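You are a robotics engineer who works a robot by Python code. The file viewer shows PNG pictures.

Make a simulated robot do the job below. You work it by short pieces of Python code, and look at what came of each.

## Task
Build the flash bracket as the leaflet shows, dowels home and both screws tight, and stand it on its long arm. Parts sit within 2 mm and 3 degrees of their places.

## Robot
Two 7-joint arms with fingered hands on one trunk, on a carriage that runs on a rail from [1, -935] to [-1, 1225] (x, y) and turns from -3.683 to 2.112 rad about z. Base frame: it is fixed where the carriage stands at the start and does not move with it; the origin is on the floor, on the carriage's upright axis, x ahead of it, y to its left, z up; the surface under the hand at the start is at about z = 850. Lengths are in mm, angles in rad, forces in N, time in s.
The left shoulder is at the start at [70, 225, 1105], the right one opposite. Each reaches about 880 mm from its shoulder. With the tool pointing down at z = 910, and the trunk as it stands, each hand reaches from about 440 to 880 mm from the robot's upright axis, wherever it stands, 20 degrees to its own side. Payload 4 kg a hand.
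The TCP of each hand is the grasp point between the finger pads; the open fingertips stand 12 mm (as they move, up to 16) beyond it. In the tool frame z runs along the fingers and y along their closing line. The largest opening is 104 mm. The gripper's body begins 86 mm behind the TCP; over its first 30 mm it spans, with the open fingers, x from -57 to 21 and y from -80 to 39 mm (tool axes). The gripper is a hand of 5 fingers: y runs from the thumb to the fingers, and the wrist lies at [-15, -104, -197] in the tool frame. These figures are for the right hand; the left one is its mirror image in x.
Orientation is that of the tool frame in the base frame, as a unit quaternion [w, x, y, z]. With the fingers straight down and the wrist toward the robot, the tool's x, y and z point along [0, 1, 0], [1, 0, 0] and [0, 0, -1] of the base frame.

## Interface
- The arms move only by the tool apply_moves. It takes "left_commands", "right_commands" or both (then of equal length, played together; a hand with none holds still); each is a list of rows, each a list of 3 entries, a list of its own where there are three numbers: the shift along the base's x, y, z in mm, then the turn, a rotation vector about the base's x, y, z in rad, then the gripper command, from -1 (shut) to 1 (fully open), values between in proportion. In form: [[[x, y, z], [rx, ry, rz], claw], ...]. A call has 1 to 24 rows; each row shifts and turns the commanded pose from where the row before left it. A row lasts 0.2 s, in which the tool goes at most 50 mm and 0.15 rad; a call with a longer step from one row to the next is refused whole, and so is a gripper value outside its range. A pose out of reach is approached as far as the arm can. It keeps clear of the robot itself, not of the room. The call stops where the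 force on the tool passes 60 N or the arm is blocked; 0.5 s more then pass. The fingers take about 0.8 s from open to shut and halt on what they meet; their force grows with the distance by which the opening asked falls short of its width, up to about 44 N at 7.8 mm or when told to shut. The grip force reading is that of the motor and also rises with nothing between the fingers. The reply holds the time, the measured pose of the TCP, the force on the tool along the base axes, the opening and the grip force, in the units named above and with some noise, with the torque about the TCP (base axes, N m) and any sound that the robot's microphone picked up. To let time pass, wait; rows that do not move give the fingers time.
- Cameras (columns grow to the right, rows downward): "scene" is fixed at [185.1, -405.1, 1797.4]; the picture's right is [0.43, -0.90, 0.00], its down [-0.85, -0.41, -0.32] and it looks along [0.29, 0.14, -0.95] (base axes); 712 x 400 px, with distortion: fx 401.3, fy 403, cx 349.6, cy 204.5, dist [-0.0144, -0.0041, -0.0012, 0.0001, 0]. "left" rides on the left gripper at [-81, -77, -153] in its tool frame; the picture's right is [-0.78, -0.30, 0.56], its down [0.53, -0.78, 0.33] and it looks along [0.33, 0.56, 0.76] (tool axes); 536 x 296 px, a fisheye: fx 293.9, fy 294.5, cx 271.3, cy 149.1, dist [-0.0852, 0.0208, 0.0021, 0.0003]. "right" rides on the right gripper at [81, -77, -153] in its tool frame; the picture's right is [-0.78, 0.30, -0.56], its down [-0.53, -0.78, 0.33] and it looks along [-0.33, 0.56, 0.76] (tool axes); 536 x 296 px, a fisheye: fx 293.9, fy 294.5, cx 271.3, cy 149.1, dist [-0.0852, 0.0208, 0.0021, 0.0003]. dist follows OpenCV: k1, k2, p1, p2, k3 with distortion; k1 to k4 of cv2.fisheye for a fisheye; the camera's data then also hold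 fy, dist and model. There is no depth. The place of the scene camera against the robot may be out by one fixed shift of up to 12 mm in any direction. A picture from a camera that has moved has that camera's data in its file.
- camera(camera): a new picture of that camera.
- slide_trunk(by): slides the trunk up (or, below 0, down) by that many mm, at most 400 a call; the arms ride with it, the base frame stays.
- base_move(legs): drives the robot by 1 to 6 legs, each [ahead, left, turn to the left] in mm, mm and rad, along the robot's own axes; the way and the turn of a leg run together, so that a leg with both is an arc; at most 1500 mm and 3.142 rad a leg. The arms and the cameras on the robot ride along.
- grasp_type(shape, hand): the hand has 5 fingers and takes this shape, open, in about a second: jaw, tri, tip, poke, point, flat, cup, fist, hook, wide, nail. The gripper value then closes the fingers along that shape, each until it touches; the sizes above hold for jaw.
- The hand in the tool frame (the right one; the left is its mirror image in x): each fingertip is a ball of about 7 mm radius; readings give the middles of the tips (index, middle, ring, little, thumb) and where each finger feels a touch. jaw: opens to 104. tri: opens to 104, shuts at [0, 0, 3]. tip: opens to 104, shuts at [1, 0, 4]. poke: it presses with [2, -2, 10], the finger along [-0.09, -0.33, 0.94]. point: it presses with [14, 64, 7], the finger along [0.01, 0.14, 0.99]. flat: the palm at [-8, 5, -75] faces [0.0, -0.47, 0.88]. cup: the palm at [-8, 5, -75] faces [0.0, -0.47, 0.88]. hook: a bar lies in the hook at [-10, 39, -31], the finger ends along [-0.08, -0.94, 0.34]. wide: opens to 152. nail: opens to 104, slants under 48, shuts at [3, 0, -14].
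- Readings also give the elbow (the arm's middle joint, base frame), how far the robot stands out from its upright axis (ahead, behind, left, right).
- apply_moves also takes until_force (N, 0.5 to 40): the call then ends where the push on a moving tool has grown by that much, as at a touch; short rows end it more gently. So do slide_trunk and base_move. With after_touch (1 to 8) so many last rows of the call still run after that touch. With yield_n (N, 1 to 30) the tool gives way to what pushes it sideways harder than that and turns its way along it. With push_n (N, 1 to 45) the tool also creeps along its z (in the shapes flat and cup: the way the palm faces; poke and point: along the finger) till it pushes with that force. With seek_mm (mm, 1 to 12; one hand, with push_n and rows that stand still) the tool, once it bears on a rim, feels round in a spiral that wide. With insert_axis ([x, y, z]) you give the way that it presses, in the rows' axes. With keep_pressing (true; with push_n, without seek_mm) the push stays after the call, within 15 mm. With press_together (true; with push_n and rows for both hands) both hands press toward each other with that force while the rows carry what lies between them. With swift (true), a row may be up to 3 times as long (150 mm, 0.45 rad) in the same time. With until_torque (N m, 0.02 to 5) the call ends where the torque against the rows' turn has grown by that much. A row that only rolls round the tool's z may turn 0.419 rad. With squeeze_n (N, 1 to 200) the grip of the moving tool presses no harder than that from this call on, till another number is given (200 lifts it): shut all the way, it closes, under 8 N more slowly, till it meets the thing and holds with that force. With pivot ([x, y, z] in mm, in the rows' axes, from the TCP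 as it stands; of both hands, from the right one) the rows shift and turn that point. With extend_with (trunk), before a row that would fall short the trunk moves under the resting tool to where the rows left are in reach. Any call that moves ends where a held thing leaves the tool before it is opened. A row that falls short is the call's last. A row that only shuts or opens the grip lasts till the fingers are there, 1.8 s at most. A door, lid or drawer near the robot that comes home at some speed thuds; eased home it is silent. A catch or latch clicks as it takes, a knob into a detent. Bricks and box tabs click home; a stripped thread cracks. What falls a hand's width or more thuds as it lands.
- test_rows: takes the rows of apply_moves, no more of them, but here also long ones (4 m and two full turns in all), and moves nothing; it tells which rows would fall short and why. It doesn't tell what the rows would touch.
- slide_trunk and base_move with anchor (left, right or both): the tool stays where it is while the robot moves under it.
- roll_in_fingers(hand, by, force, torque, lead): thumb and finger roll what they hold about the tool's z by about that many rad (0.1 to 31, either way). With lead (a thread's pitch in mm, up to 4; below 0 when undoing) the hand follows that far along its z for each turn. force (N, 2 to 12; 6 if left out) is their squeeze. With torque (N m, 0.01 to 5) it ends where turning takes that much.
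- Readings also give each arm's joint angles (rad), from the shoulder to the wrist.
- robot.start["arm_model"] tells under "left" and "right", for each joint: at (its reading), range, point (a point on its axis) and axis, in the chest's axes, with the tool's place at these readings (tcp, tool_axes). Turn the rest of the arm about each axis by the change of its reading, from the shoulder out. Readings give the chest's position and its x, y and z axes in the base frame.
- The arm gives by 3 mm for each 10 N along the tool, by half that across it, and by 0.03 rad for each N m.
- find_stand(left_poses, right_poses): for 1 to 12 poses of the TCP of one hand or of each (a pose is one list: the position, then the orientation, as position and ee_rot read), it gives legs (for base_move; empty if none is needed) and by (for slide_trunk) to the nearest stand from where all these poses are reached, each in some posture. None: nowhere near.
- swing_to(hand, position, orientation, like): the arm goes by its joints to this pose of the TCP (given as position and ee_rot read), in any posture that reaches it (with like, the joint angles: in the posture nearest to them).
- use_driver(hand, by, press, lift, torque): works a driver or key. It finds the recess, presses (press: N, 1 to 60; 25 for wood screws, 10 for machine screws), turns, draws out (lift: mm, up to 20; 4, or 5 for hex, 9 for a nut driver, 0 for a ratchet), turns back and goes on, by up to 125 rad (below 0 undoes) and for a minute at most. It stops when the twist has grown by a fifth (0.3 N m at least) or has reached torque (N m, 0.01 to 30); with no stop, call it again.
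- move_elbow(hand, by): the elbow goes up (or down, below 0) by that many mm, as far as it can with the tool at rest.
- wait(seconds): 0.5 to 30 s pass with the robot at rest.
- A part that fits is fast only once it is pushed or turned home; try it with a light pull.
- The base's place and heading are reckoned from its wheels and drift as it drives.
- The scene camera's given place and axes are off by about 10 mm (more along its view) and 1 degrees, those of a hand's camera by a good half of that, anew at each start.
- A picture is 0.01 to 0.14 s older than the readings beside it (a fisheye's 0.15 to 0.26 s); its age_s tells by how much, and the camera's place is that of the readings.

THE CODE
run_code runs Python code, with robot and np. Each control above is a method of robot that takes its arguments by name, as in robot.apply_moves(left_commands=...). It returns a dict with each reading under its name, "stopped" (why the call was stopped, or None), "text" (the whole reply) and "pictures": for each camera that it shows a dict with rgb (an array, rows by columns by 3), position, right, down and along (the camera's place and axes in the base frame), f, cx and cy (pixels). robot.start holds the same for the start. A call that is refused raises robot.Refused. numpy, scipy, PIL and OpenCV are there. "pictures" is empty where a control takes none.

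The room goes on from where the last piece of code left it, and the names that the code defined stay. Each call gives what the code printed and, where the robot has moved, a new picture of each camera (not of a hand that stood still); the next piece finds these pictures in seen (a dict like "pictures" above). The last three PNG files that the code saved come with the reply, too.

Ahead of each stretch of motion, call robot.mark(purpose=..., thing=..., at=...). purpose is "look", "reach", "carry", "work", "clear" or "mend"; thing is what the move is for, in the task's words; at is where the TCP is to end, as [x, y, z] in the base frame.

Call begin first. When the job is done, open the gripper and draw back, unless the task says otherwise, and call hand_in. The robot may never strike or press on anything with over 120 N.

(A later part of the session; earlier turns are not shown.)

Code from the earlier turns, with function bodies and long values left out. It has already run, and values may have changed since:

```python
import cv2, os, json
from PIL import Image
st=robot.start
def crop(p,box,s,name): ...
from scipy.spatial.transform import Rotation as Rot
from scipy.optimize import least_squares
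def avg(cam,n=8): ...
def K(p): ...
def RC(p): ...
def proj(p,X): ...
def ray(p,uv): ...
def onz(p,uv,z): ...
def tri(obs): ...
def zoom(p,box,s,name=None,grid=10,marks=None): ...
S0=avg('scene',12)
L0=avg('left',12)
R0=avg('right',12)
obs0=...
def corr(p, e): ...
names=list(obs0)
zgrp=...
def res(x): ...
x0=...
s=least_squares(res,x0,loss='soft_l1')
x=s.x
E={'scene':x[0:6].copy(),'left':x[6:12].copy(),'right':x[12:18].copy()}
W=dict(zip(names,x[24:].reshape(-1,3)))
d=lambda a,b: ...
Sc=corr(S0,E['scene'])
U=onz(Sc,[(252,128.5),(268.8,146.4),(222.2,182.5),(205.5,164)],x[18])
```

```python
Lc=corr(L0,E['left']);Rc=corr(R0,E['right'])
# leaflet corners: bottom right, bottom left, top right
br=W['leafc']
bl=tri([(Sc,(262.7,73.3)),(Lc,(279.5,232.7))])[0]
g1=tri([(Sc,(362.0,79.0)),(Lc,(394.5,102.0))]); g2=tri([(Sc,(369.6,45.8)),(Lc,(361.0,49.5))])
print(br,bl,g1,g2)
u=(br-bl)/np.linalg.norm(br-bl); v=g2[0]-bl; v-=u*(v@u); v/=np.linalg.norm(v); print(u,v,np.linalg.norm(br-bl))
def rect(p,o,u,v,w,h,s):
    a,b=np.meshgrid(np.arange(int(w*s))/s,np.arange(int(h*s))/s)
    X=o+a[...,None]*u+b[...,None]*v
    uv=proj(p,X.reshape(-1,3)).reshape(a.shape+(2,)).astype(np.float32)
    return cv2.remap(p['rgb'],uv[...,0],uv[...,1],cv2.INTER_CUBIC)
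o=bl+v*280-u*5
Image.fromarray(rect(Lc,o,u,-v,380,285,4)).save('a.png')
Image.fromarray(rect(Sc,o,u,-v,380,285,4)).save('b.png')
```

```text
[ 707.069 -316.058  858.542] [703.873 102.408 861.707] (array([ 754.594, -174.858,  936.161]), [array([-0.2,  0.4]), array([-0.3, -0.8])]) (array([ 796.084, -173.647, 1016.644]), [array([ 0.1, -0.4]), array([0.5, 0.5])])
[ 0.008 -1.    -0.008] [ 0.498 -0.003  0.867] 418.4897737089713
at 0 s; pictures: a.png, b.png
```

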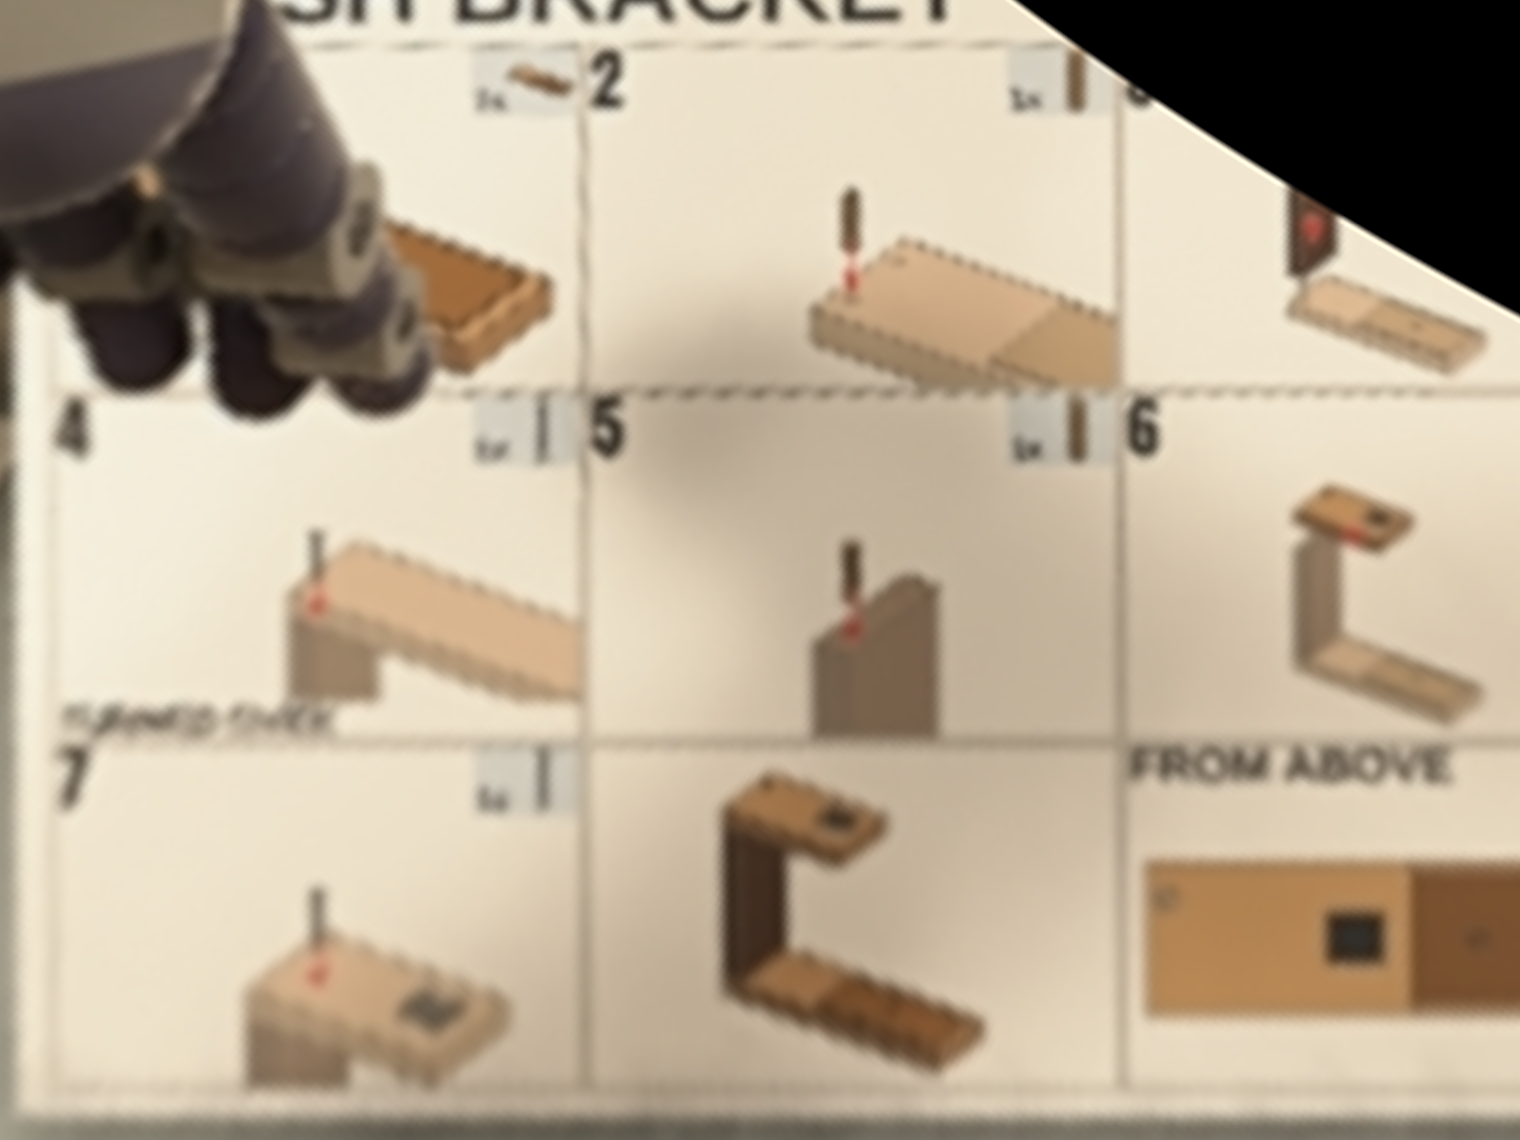

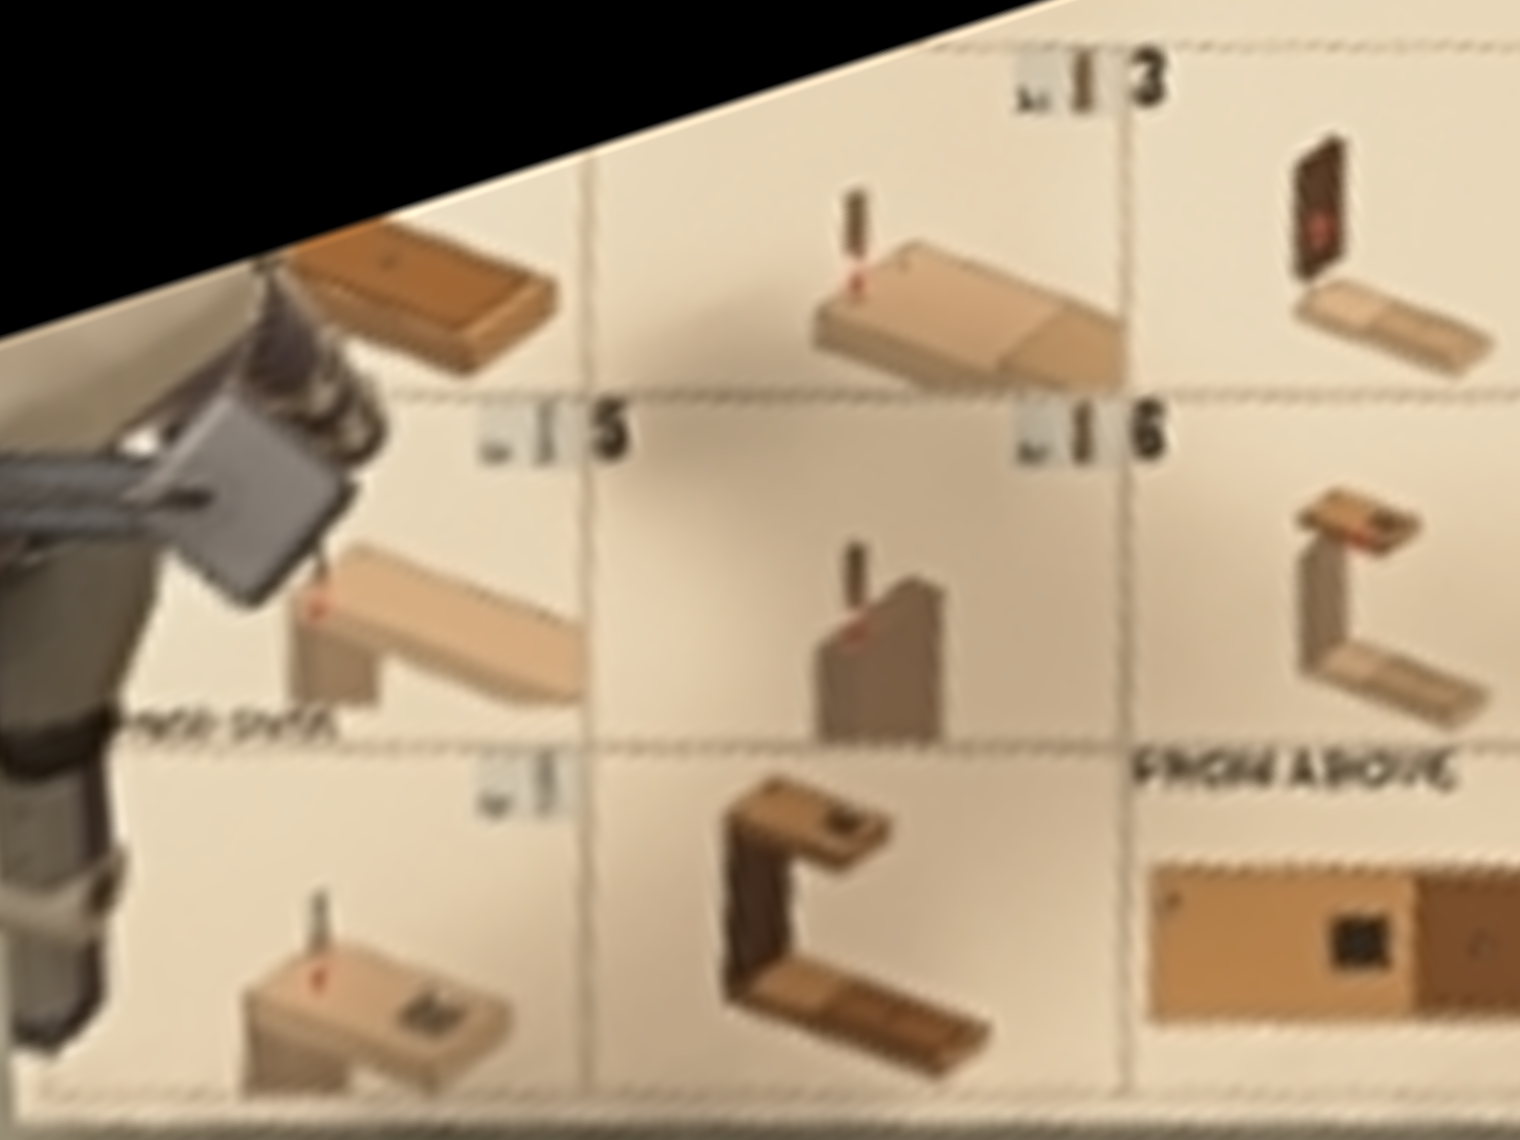

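```python
def topmap(p,z,x0,x1,y0,y1,s,name=None,grid=50):
    im=rect(p,np.array([x1,y1,z],float),np.array([0,-1.,0]),np.array([-1.,0,0]),y1-y0,x1-x0,s).copy()
    for x in range(int(np.ceil(x0/grid))*grid,int(x1),grid):
        cv2.putText(im,str(x),(2,int((x1-x)*s)+4),0,.4,(0,255,255),1)
        for y in range(int(np.ceil(y0/grid))*grid,int(y1),grid): cv2.circle(im,(int((y1-y)*s),int((x1-x)*s)),1,(0,255,255),-1)
    for y in range(int(np.ceil(y0/grid))*grid,int(y1),grid): cv2.putText(im,str(y),(int((y1-y)*s)-14,12),0,.4,(0,255,255),1)
    if name: Image.fromarray(im).save(name)
    return im
topmap(Sc,855,250,950,-850,450,1.2,'a.png')
AM=robot.start['arm_model']
def fk(h,q,chest=(0,0,1105.2)):
    m=AM[h]; T=np.eye(4); pts=[]
    for i in range(7):
        a=np.array(m['axis'][i]);a/=np.linalg.norm(a);p=np.array(m['point'][i])
        pts.append(T[:3,:3]@p+T[:3,3]+chest)
        R=Rot.from_rotvec(a*(q[i]-m['at'][i])).as_matrix(); Ti=np.eye(4);Ti[:3,:3]=R;Ti[:3,3]=p-R@p; T=T@Ti
    return T[:3,:3]@np.array(m['tcp'])+T[:3,3]+chest, T[:3,:3]@np.array(m['tool_axes']).T, np.array(pts)
def q2R(q): return Rot.from_quat([q[1],q[2],q[3],q[0]]).as_matrix()
def R2q(R):
    q=Rot.from_matrix(R).as_quat(); return [float(q[3]),float(q[0]),float(q[1]),float(q[2])]
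def Rzy(z,y):
    z=np.array(z,float);z/=np.linalg.norm(z);y=np.array(y,float);y-=z*(y@z);y/=np.linalg.norm(y);return np.array([np.cross(y,z),y,z]).T
def Rdown(deg): a=np.radians(deg); return Rzy([0,0,-1],[np.cos(a),np.sin(a),0])
def ik(h,p,R,q0,chest=(0,0,1105.2),w=3):
    rg=np.array(AM[h]['range']); q0=np.clip(q0,rg[:,0]+1e-3,rg[:,1]-1e-3)
    def f(q):
        P,Rr,_=fk(h,q,chest); return np.r_[P-p,300*Rot.from_matrix(Rr@R.T).as_rotvec(),w*(q-q0)]
    s=least_squares(f,q0,bounds=(rg[:,0],rg[:,1])); return s.x,np.linalg.norm(s.fun[:6])
print(fk('left',st['left_joint angles']))
print(onz(Sc,[(200,179),(310,231),(540,335)],851))
zoom(S0,(195,150,245,200),20,'b.png')
```

```text
(array([ 622.74 ,  -49.25 , 1144.046]), array([[ 0.,  1.,  0.],
       [ 1., -0., -0.],
       [-0.,  0., -1.]]), array([[  70.   ,  155.   , 1105.2  ],
       [  70.   ,  225.   , 1105.2  ],
       [ 170.589,  208.336, 1102.187],
       [ 403.76 ,  157.797, 1111.366],
       [ 453.288,   97.201, 1180.521],
       [ 518.329,  -34.141, 1341.232],
       [ 551.433,  -34.169, 1297.335]]))
[[ 361.69    99.259  851.   ]
 [ 359.951 -218.341  851.   ]
 [ 365.149 -805.766  851.   ]]
at 0 s; pictures: a.png, b.png
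```

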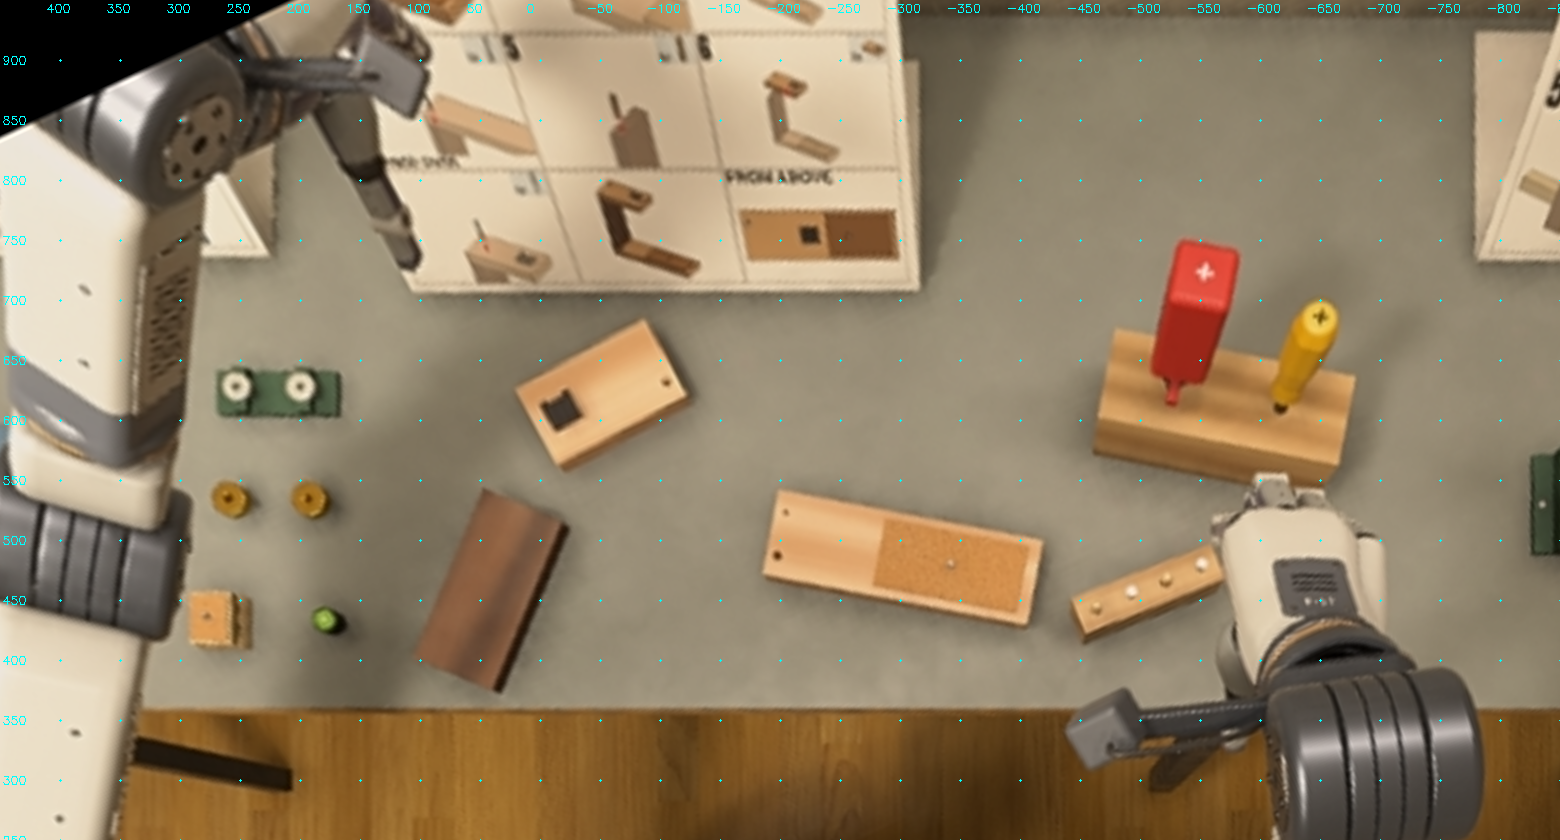

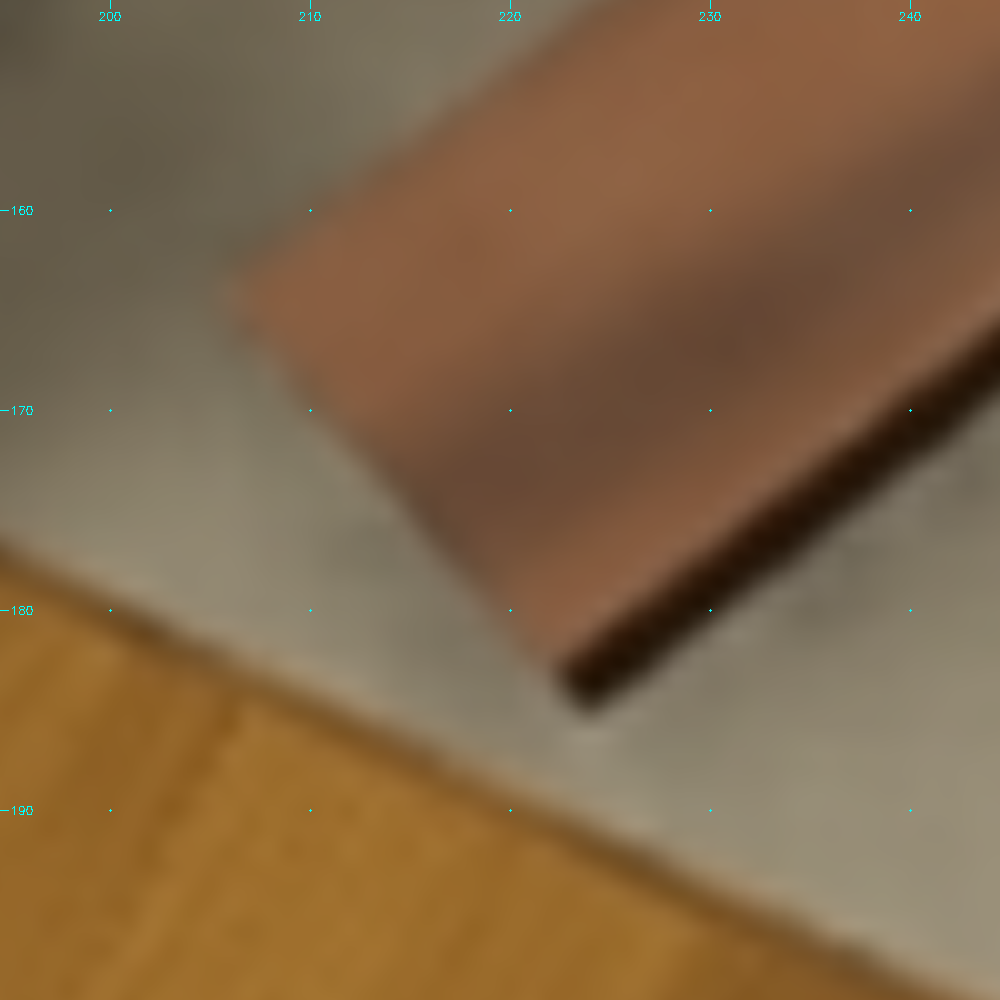

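```python
from scipy.interpolate import CubicSpline, PchipInterpolator
from scipy.spatial.transform import Slerp, RotationSpline
r=robot.camera(camera='scene'); print(r.keys())
def state(n=12):
    rs=[robot.camera(camera='scene') for i in range(n)]
    return rs
rs=state(10)
print(np.std([r['right_position'] for r in rs],0) if 'right_position' in rs[0] else rs[0]['text'])
pp=[robot.camera(camera='right')['pictures']['right'] for i in range(6)]
print([p['position'] for p in pp]);print([p['along'] for p in pp])
XL=(W['Lc4']+W['Lc3']-W['Lc1']-W['Lc2']);XL/=np.linalg.norm(XL);YL=np.cross([0,0,1],XL);print(XL,YL)
def fs(h,poses):
    return robot.find_stand(**{h+'_poses':[list(map(float,p))+R2q(R) for p,R in poses]})['text']
print(fs('right',[((431,-460,900),Rdown(23)),((483,-200,890),Rdown(23)),((595,-519,1050),Rdown(-11))]))
print(fs('left',[((455,37,865),Rdown(-113)),((500,-203,945),Rzy(XL,YL)),((450,-150,926),Rzy([1,0,0],[0,-1,0]))]))
print(fs('left',[((455,37,865),Rdown(67))]))
```

```text
dict_keys(['stopped', 'text', 'taken', 'pictures'])
taken
[array([ 264.3, -443. , 1316.9]), array([ 264.3, -443. , 1316.9]), array([ 264.3, -443. , 1316.9]), array([ 264.3, -443. , 1316.9]), array([ 264.3, -443. , 1316.9]), array([ 264.3, -443. , 1316.9])]
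[array([ 0.555, -0.335, -0.762]), array([ 0.555, -0.335, -0.762]), array([ 0.555, -0.335, -0.762]), array([ 0.555, -0.335, -0.762]), array([ 0.555, -0.335, -0.762]), array([ 0.555, -0.335, -0.762])]
[-0.193 -0.981 -0.   ] [ 0.981 -0.193  0.   ]
legs: []
by: 0.0
legs: []
by: 0.0
legs: []
by: 0.0
at 0 s; pictures: scene
```

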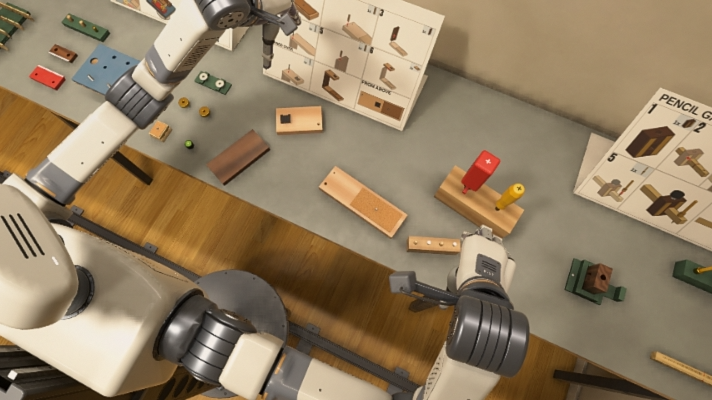

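```python
CMD={'left':[np.array([623.,-49,1143.9]),Rdown(0),1.0],'right':[np.array([340.1,-524.2,1164.0]),Rdown(0),1.0]}
LAST=dict(robot.start); LOG=[]
def gw(w,mx=104): return float(np.clip(2*w/mx-1,-1,1))
def meas(h,r=None):
    r=r or LAST; return np.array(r[h+'_position']),q2R(r[h+'_ee_rot'])
def show(r,hs,full=False):
    global LAST
    LAST=r; LOG.append({k:v for k,v in r.items() if k!='pictures'})
    if full: print(r['text']); return
    skip=('left_','right_','trunk','robot x','stands','chest','t:')
    print('t',r.get('t'),'stopped:',r['stopped'],[l for l in r['text'].split('\n') if not l.startswith(skip)])
    for h in hs:
        p,R=meas(h,r)
        print(' ',h,p,'d',(p-CMD[h][0]).round(1),'drot',np.degrees(Rot.from_matrix(R@CMD[h][1].T).as_rotvec()).round(2),'F',r[h+'_force'],'T',r[h+'_ft_torque'],'w',r[h+'_width'],'gf',r[h+'_gripper_force'])
        print('    q',r[h+'_joint angles'],'elb',r[h+'_elbow'],{k:v for k,v in r.items() if k.startswith(h+'_') and k[len(h)+1:] not in('position','ee_rot','force','ft_torque','width','gripper_force','joint angles','elbow','shape')})
def sample(fn,v=40,w=.12,ease=True,nmin=1):
    ss=np.linspace(0,1,401); ps=[fn(s) for s in ss]
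    c=np.r_[0,np.cumsum([max(np.linalg.norm(b[0]-a[0])/v,Rot.from_matrix(b[1]@a[1].T).magnitude()/w,1e-9) for a,b in zip(ps,ps[1:])])]
    if ease:
        n=max(nmin,int(np.ceil(c[-1]+1.7))); k=np.arange(n); wt=np.minimum(1,np.minimum((k+1)/2.2,(n-k)/3.0))
    else:
        n=max(nmin,int(np.ceil(c[-1]-1e-6))); wt=np.ones(n)
    return [fn(float(np.interp(t,c,ss))) for t in np.cumsum(wt)/wt.sum()*c[-1]]
def pathfn(h,wps,start=None):
    p0,R0_=start or CMD[h][:2]
    Ps=[np.array(p0,float)];Rs=[R0_]
    for p,R in wps: Ps.append(np.array(p,float)); Rs.append(Rs[-1] if R is None else R)
    t=np.r_[0,np.cumsum([max(np.linalg.norm(b-a),300*Rot.from_matrix(Rb@Ra.T).magnitude(),1e-3) for a,b,Ra,Rb in zip(Ps,Ps[1:],Rs,Rs[1:])])]; t/=t[-1]
    f=PchipInterpolator(t,np.array(Ps)); sl=Slerp(t,Rot.from_matrix(np.array(Rs)))
    return lambda s:(f(s),sl(min(max(s,0),1)).as_matrix())
def torows(h,poses,g=None):
    p,R,g0=CMD[h]; rows=[]; n=len(poses)
    for i,(p2,R2) in enumerate(poses):
        gi=g0 if g is None else (g[i] if np.ndim(g) else g)
        rows.append([[float(a) for a in p2-p],[float(a) for a in Rot.from_matrix(R2@R.T).as_rotvec()],float(gi)]); p,R=p2,R2
    return rows
def play(h,poses,g=None,**kw):
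    rows=torows(h,poses,g); n=len(rows); nc=int(np.ceil(n/24)); sz=int(np.ceil(n/nc))
    for i in range(0,n,sz):
        r=robot.apply_moves(**{h+'_commands':rows[i:i+sz]},**kw); j=min(i+sz,n)-1
        CMD[h]=[np.array(poses[j][0]),poses[j][1],rows[j][2]]
        show(r,[h])
        if r['stopped']: break
    return r
def go(h,wps,g=None,v=40,w=.12,ease=True,hold=0,nmin=1,**kw):
    poses=sample(pathfn(h,wps),v,w,ease,nmin); poses+= [poses[-1]]*hold
    return play(h,poses,g,**kw)
def test(h,poses):
    k=max(1,int(np.ceil(len(poses)/23))); ps=poses[k-1::k]
    if len(poses)%k: ps=ps+[poses[-1]]
    print(robot.test_rows(**{h+'_commands':torows(h,ps)})['text'])
def sync(h,rot=False):
    p,R=meas(h); CMD[h][0]=p
    if rot: CMD[h][1]=R
def mark(purpose,thing,at): robot.mark(purpose=purpose,thing=thing,at=[float(a) for a in at])
def snap(c,n=8):
    p=avg(c,n); p['cam']=c
    if c!='scene': p['cmd']=(CMD[c][0].copy(),CMD[c][1].copy()); p['meas']=meas(c); p['tips']=LAST[c+'_fingertips']; p['w']=LAST[c+'_width']
    return p
for p,h in((L0,'left'),(R0,'right')): p['cmd']=(CMD[h][0].copy(),CMD[h][1].copy()); p['meas']=meas(h); p['tips']=LAST[h+'_fingertips']
tgt=np.array([W['d1'][0],W['d1'][1],945.])
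test('right',sample(pathfn('right',[(tgt,Rdown(23))])))
mark('reach','first dowel',[tgt[0],tgt[1],900])
r=robot.grasp_type(shape='tip',hand='right'); show(r,['right'],True)
r=go('right',[(tgt+[-8,-6,55],Rdown(23)),(tgt,None)],g=gw(26))
R1=snap('right'); S1=snap('scene')
zoom(R1,(120,100,420,296),5,'a.png',marks=proj(corr(R1,E['right']),[W[k] for k in('d1','s1','d2','s2','H1','H2')]))
```

```text
every row is in reach
right fingertips at the last pose, as now bent (base frame): [[483.0, -432.0, 942.0], [490.0, -448.0, 941.0], [497.0, -463.0, 945.0], [501.0, -478.0, 964.0], [377.0, -484.0, 943.0]]
t: 0.9
left_position: [622.3, -49.7, 1144.2]
left_ee_rot: [0.0, 0.707, 0.707, 0.0]
left_force: [-0.3, 0.1, -0.9]
left_ft_torque: [-0.01, -0.01, -0.03]
left_width: 103.6
left_gripper_force: 0.1
left_shape: jaw
left_fingertips: [[-6.0, 58.1, 2.7], [11.2, 59.3, 4.3], [28.0, 59.7, 0.8], [43.2, 57.2, -19.6], [-0.5, -59.3, 2.4]]
left_joint angles: [1.541, -0.164, -0.635, 1.19, 0.431, -1.993, 0.724]
left_elbow: [403.5, 158.3, 1111.1]
right_position: [339.1, -524.2, 1164.6]
right_ee_rot: [0.0, 0.708, 0.706, -0.001]
right_force: [0.2, -0.5, -0.1]
right_ft_torque: [-0.04, -0.03, 0.01]
right_width: 103.7
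right_gripper_force: 0.0
right_shape: tip
right_fingertips: [[0.0, 57.7, 2.5], [-9.1, -4.0, -42.0], [-25.2, -8.1, -51.1], [-36.4, -9.0, -56.0], [0.3, -58.6, 1.9]]
right_joint angles: [0.068, 1.447, 0.995, 1.817, 1.567, -1.997, 0.155]
right_elbow: [84.4, -562.3, 1079.5]
trunk travel left (down, up): [-600.0, 340.0]
robot x, y, heading: [-1.1, 0.9, 0.001]
stands out: [699.0, 228.0, 1445.0, 1155.0]
chest position: [-0.1, -0.3, 1105.2]
chest axes: [[1.0, 0.0, 0.0], [0.0, 1.0, 0.0], [0.0, 0.0, 1.0]]
t 3.0 stopped: None ["right joints allow a turn about the tool's z of: [3.316, -1.571]"]
  right [ 432.1 -460.   945. ] d [0.7 0.6 0. ] drot [-0.03 -0.25  0.1 ] F [0.0, -0.5, -1.7] T [0.03, -0.01, -0.01] w 26.6 gf 0.2
    q [-0.141, 1.152, 0.62, 1.969, 1.461, -1.499, -0.204] elb [66.5, -539.4, 974.5] {'right_fingertips': [[-0.1, 19.5, 4.1], [-8.6, -3.1, -47.6], [-24.6, -7.1, -55.2], [-36.3, -7.3, -62.3], [-0.3, -21.2, 2.4]]}
at 3 s; pictures: scene, right, a.png
```

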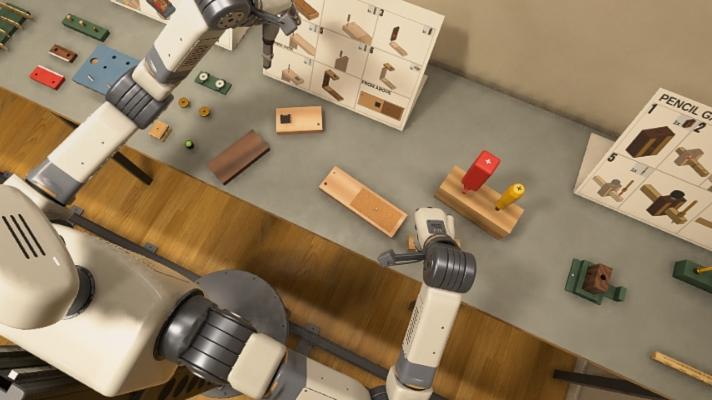

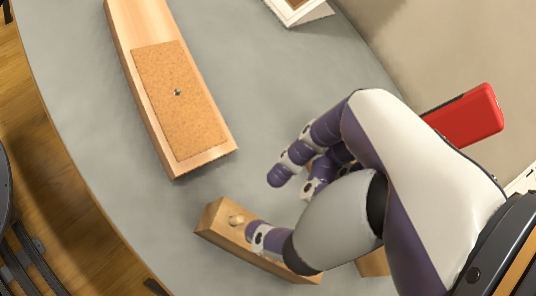

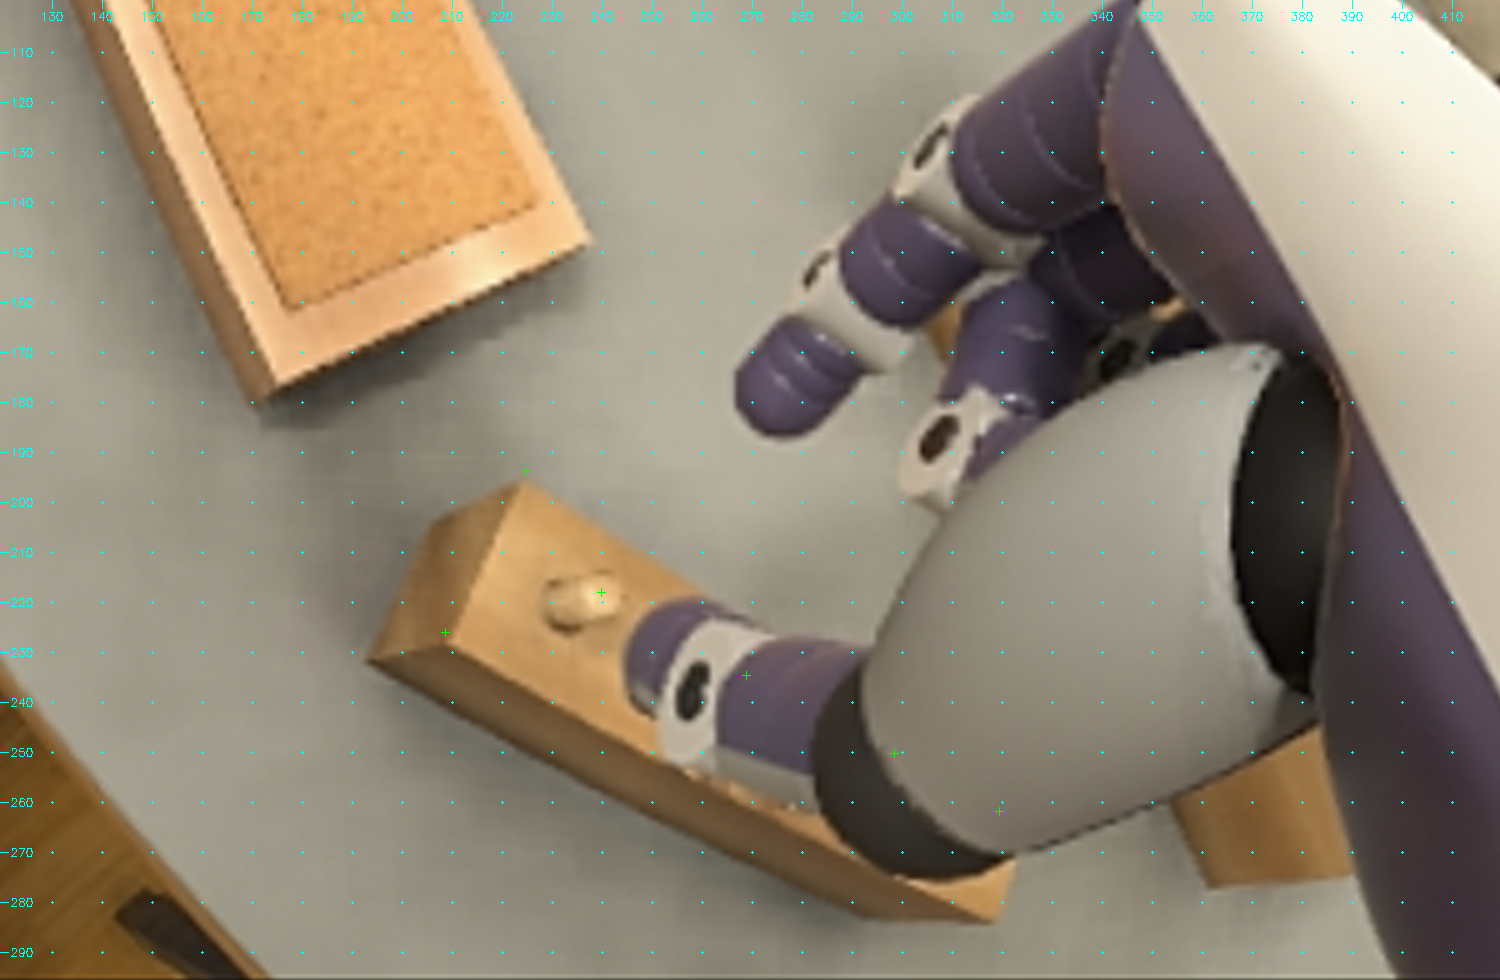

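```python
def tool2w(p,X):
    P,R=p['meas']; return P+np.atleast_2d(X)@R.T
def ball(p,Xc,rad=7,n=24):
    d=Xc-p['position']; d/=np.linalg.norm(d); a=np.cross(d,[0,0,1.]);a/=np.linalg.norm(a);b=np.cross(d,a)
    t=np.linspace(0,2*np.pi,n,endpoint=False); return proj(p,Xc+rad*(np.cos(t)[:,None]*a+np.sin(t)[:,None]*b))
for p in (R0,R1,L0):
    P,R=p['meas']; print((p['position']-P)@R, (RC(p).T@R).round(4).tolist())
c=corr(R1,E['right']); T=tool2w(R1,np.array(R1['tips'])[[0,4]])
print(proj(c,T))
zoom(R1,(185,155,305,255),12,'a.png',marks=np.r_[ball(c,T[0]),ball(c,T[1])])
zoom(R1,(95,0,250,190),6,'b.png')
c=corr(R0,E['right']); T=tool2w(R0,np.array(R0['tips'])[[0,1,2,4]]); print(proj(c,T))
a=zoom(R0,(265,105,345,170),10,marks=np.r_[ball(c,T[0]),ball(c,T[1]),ball(c,T[2])])
c=corr(L0,E['left']); T=tool2w(L0,np.array(L0['tips'])[[0,1,2,4]]); print(proj(c,T))
b=zoom(L0,(190,105,270,170),10,marks=np.r_[ball(c,T[0]),ball(c,T[1]),ball(c,T[2])])
Image.fromarray(np.hstack([a,b])).save('c.png')
```

```text
[  80.772  -75.345 -152.408] [[-0.7762, 0.2973, -0.556], [-0.536, -0.7756, 0.3335], [-0.332, 0.5569, 0.7614]]
[  80.856  -76.109 -151.677] [[-0.7767, 0.2974, -0.5553], [-0.5353, -0.7762, 0.3331], [-0.332, 0.5559, 0.7621]]
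[ -81.5  -76.  -153.5] [[-0.7769, -0.2962, 0.5556], [0.5344, -0.7769, 0.333], [0.333, 0.5557, 0.7618]]
[[277.079 183.022]
 [259.508 237.377]]
[[286.415 136.455]
 [301.641 147.974]
 [320.211 157.622]
 [237.616 293.544]]
[[255.206 131.161]
 [239.233 143.281]
 [220.804 153.011]
 [303.504 287.054]]
at 3 s; pictures: a.png, b.png, c.png
```

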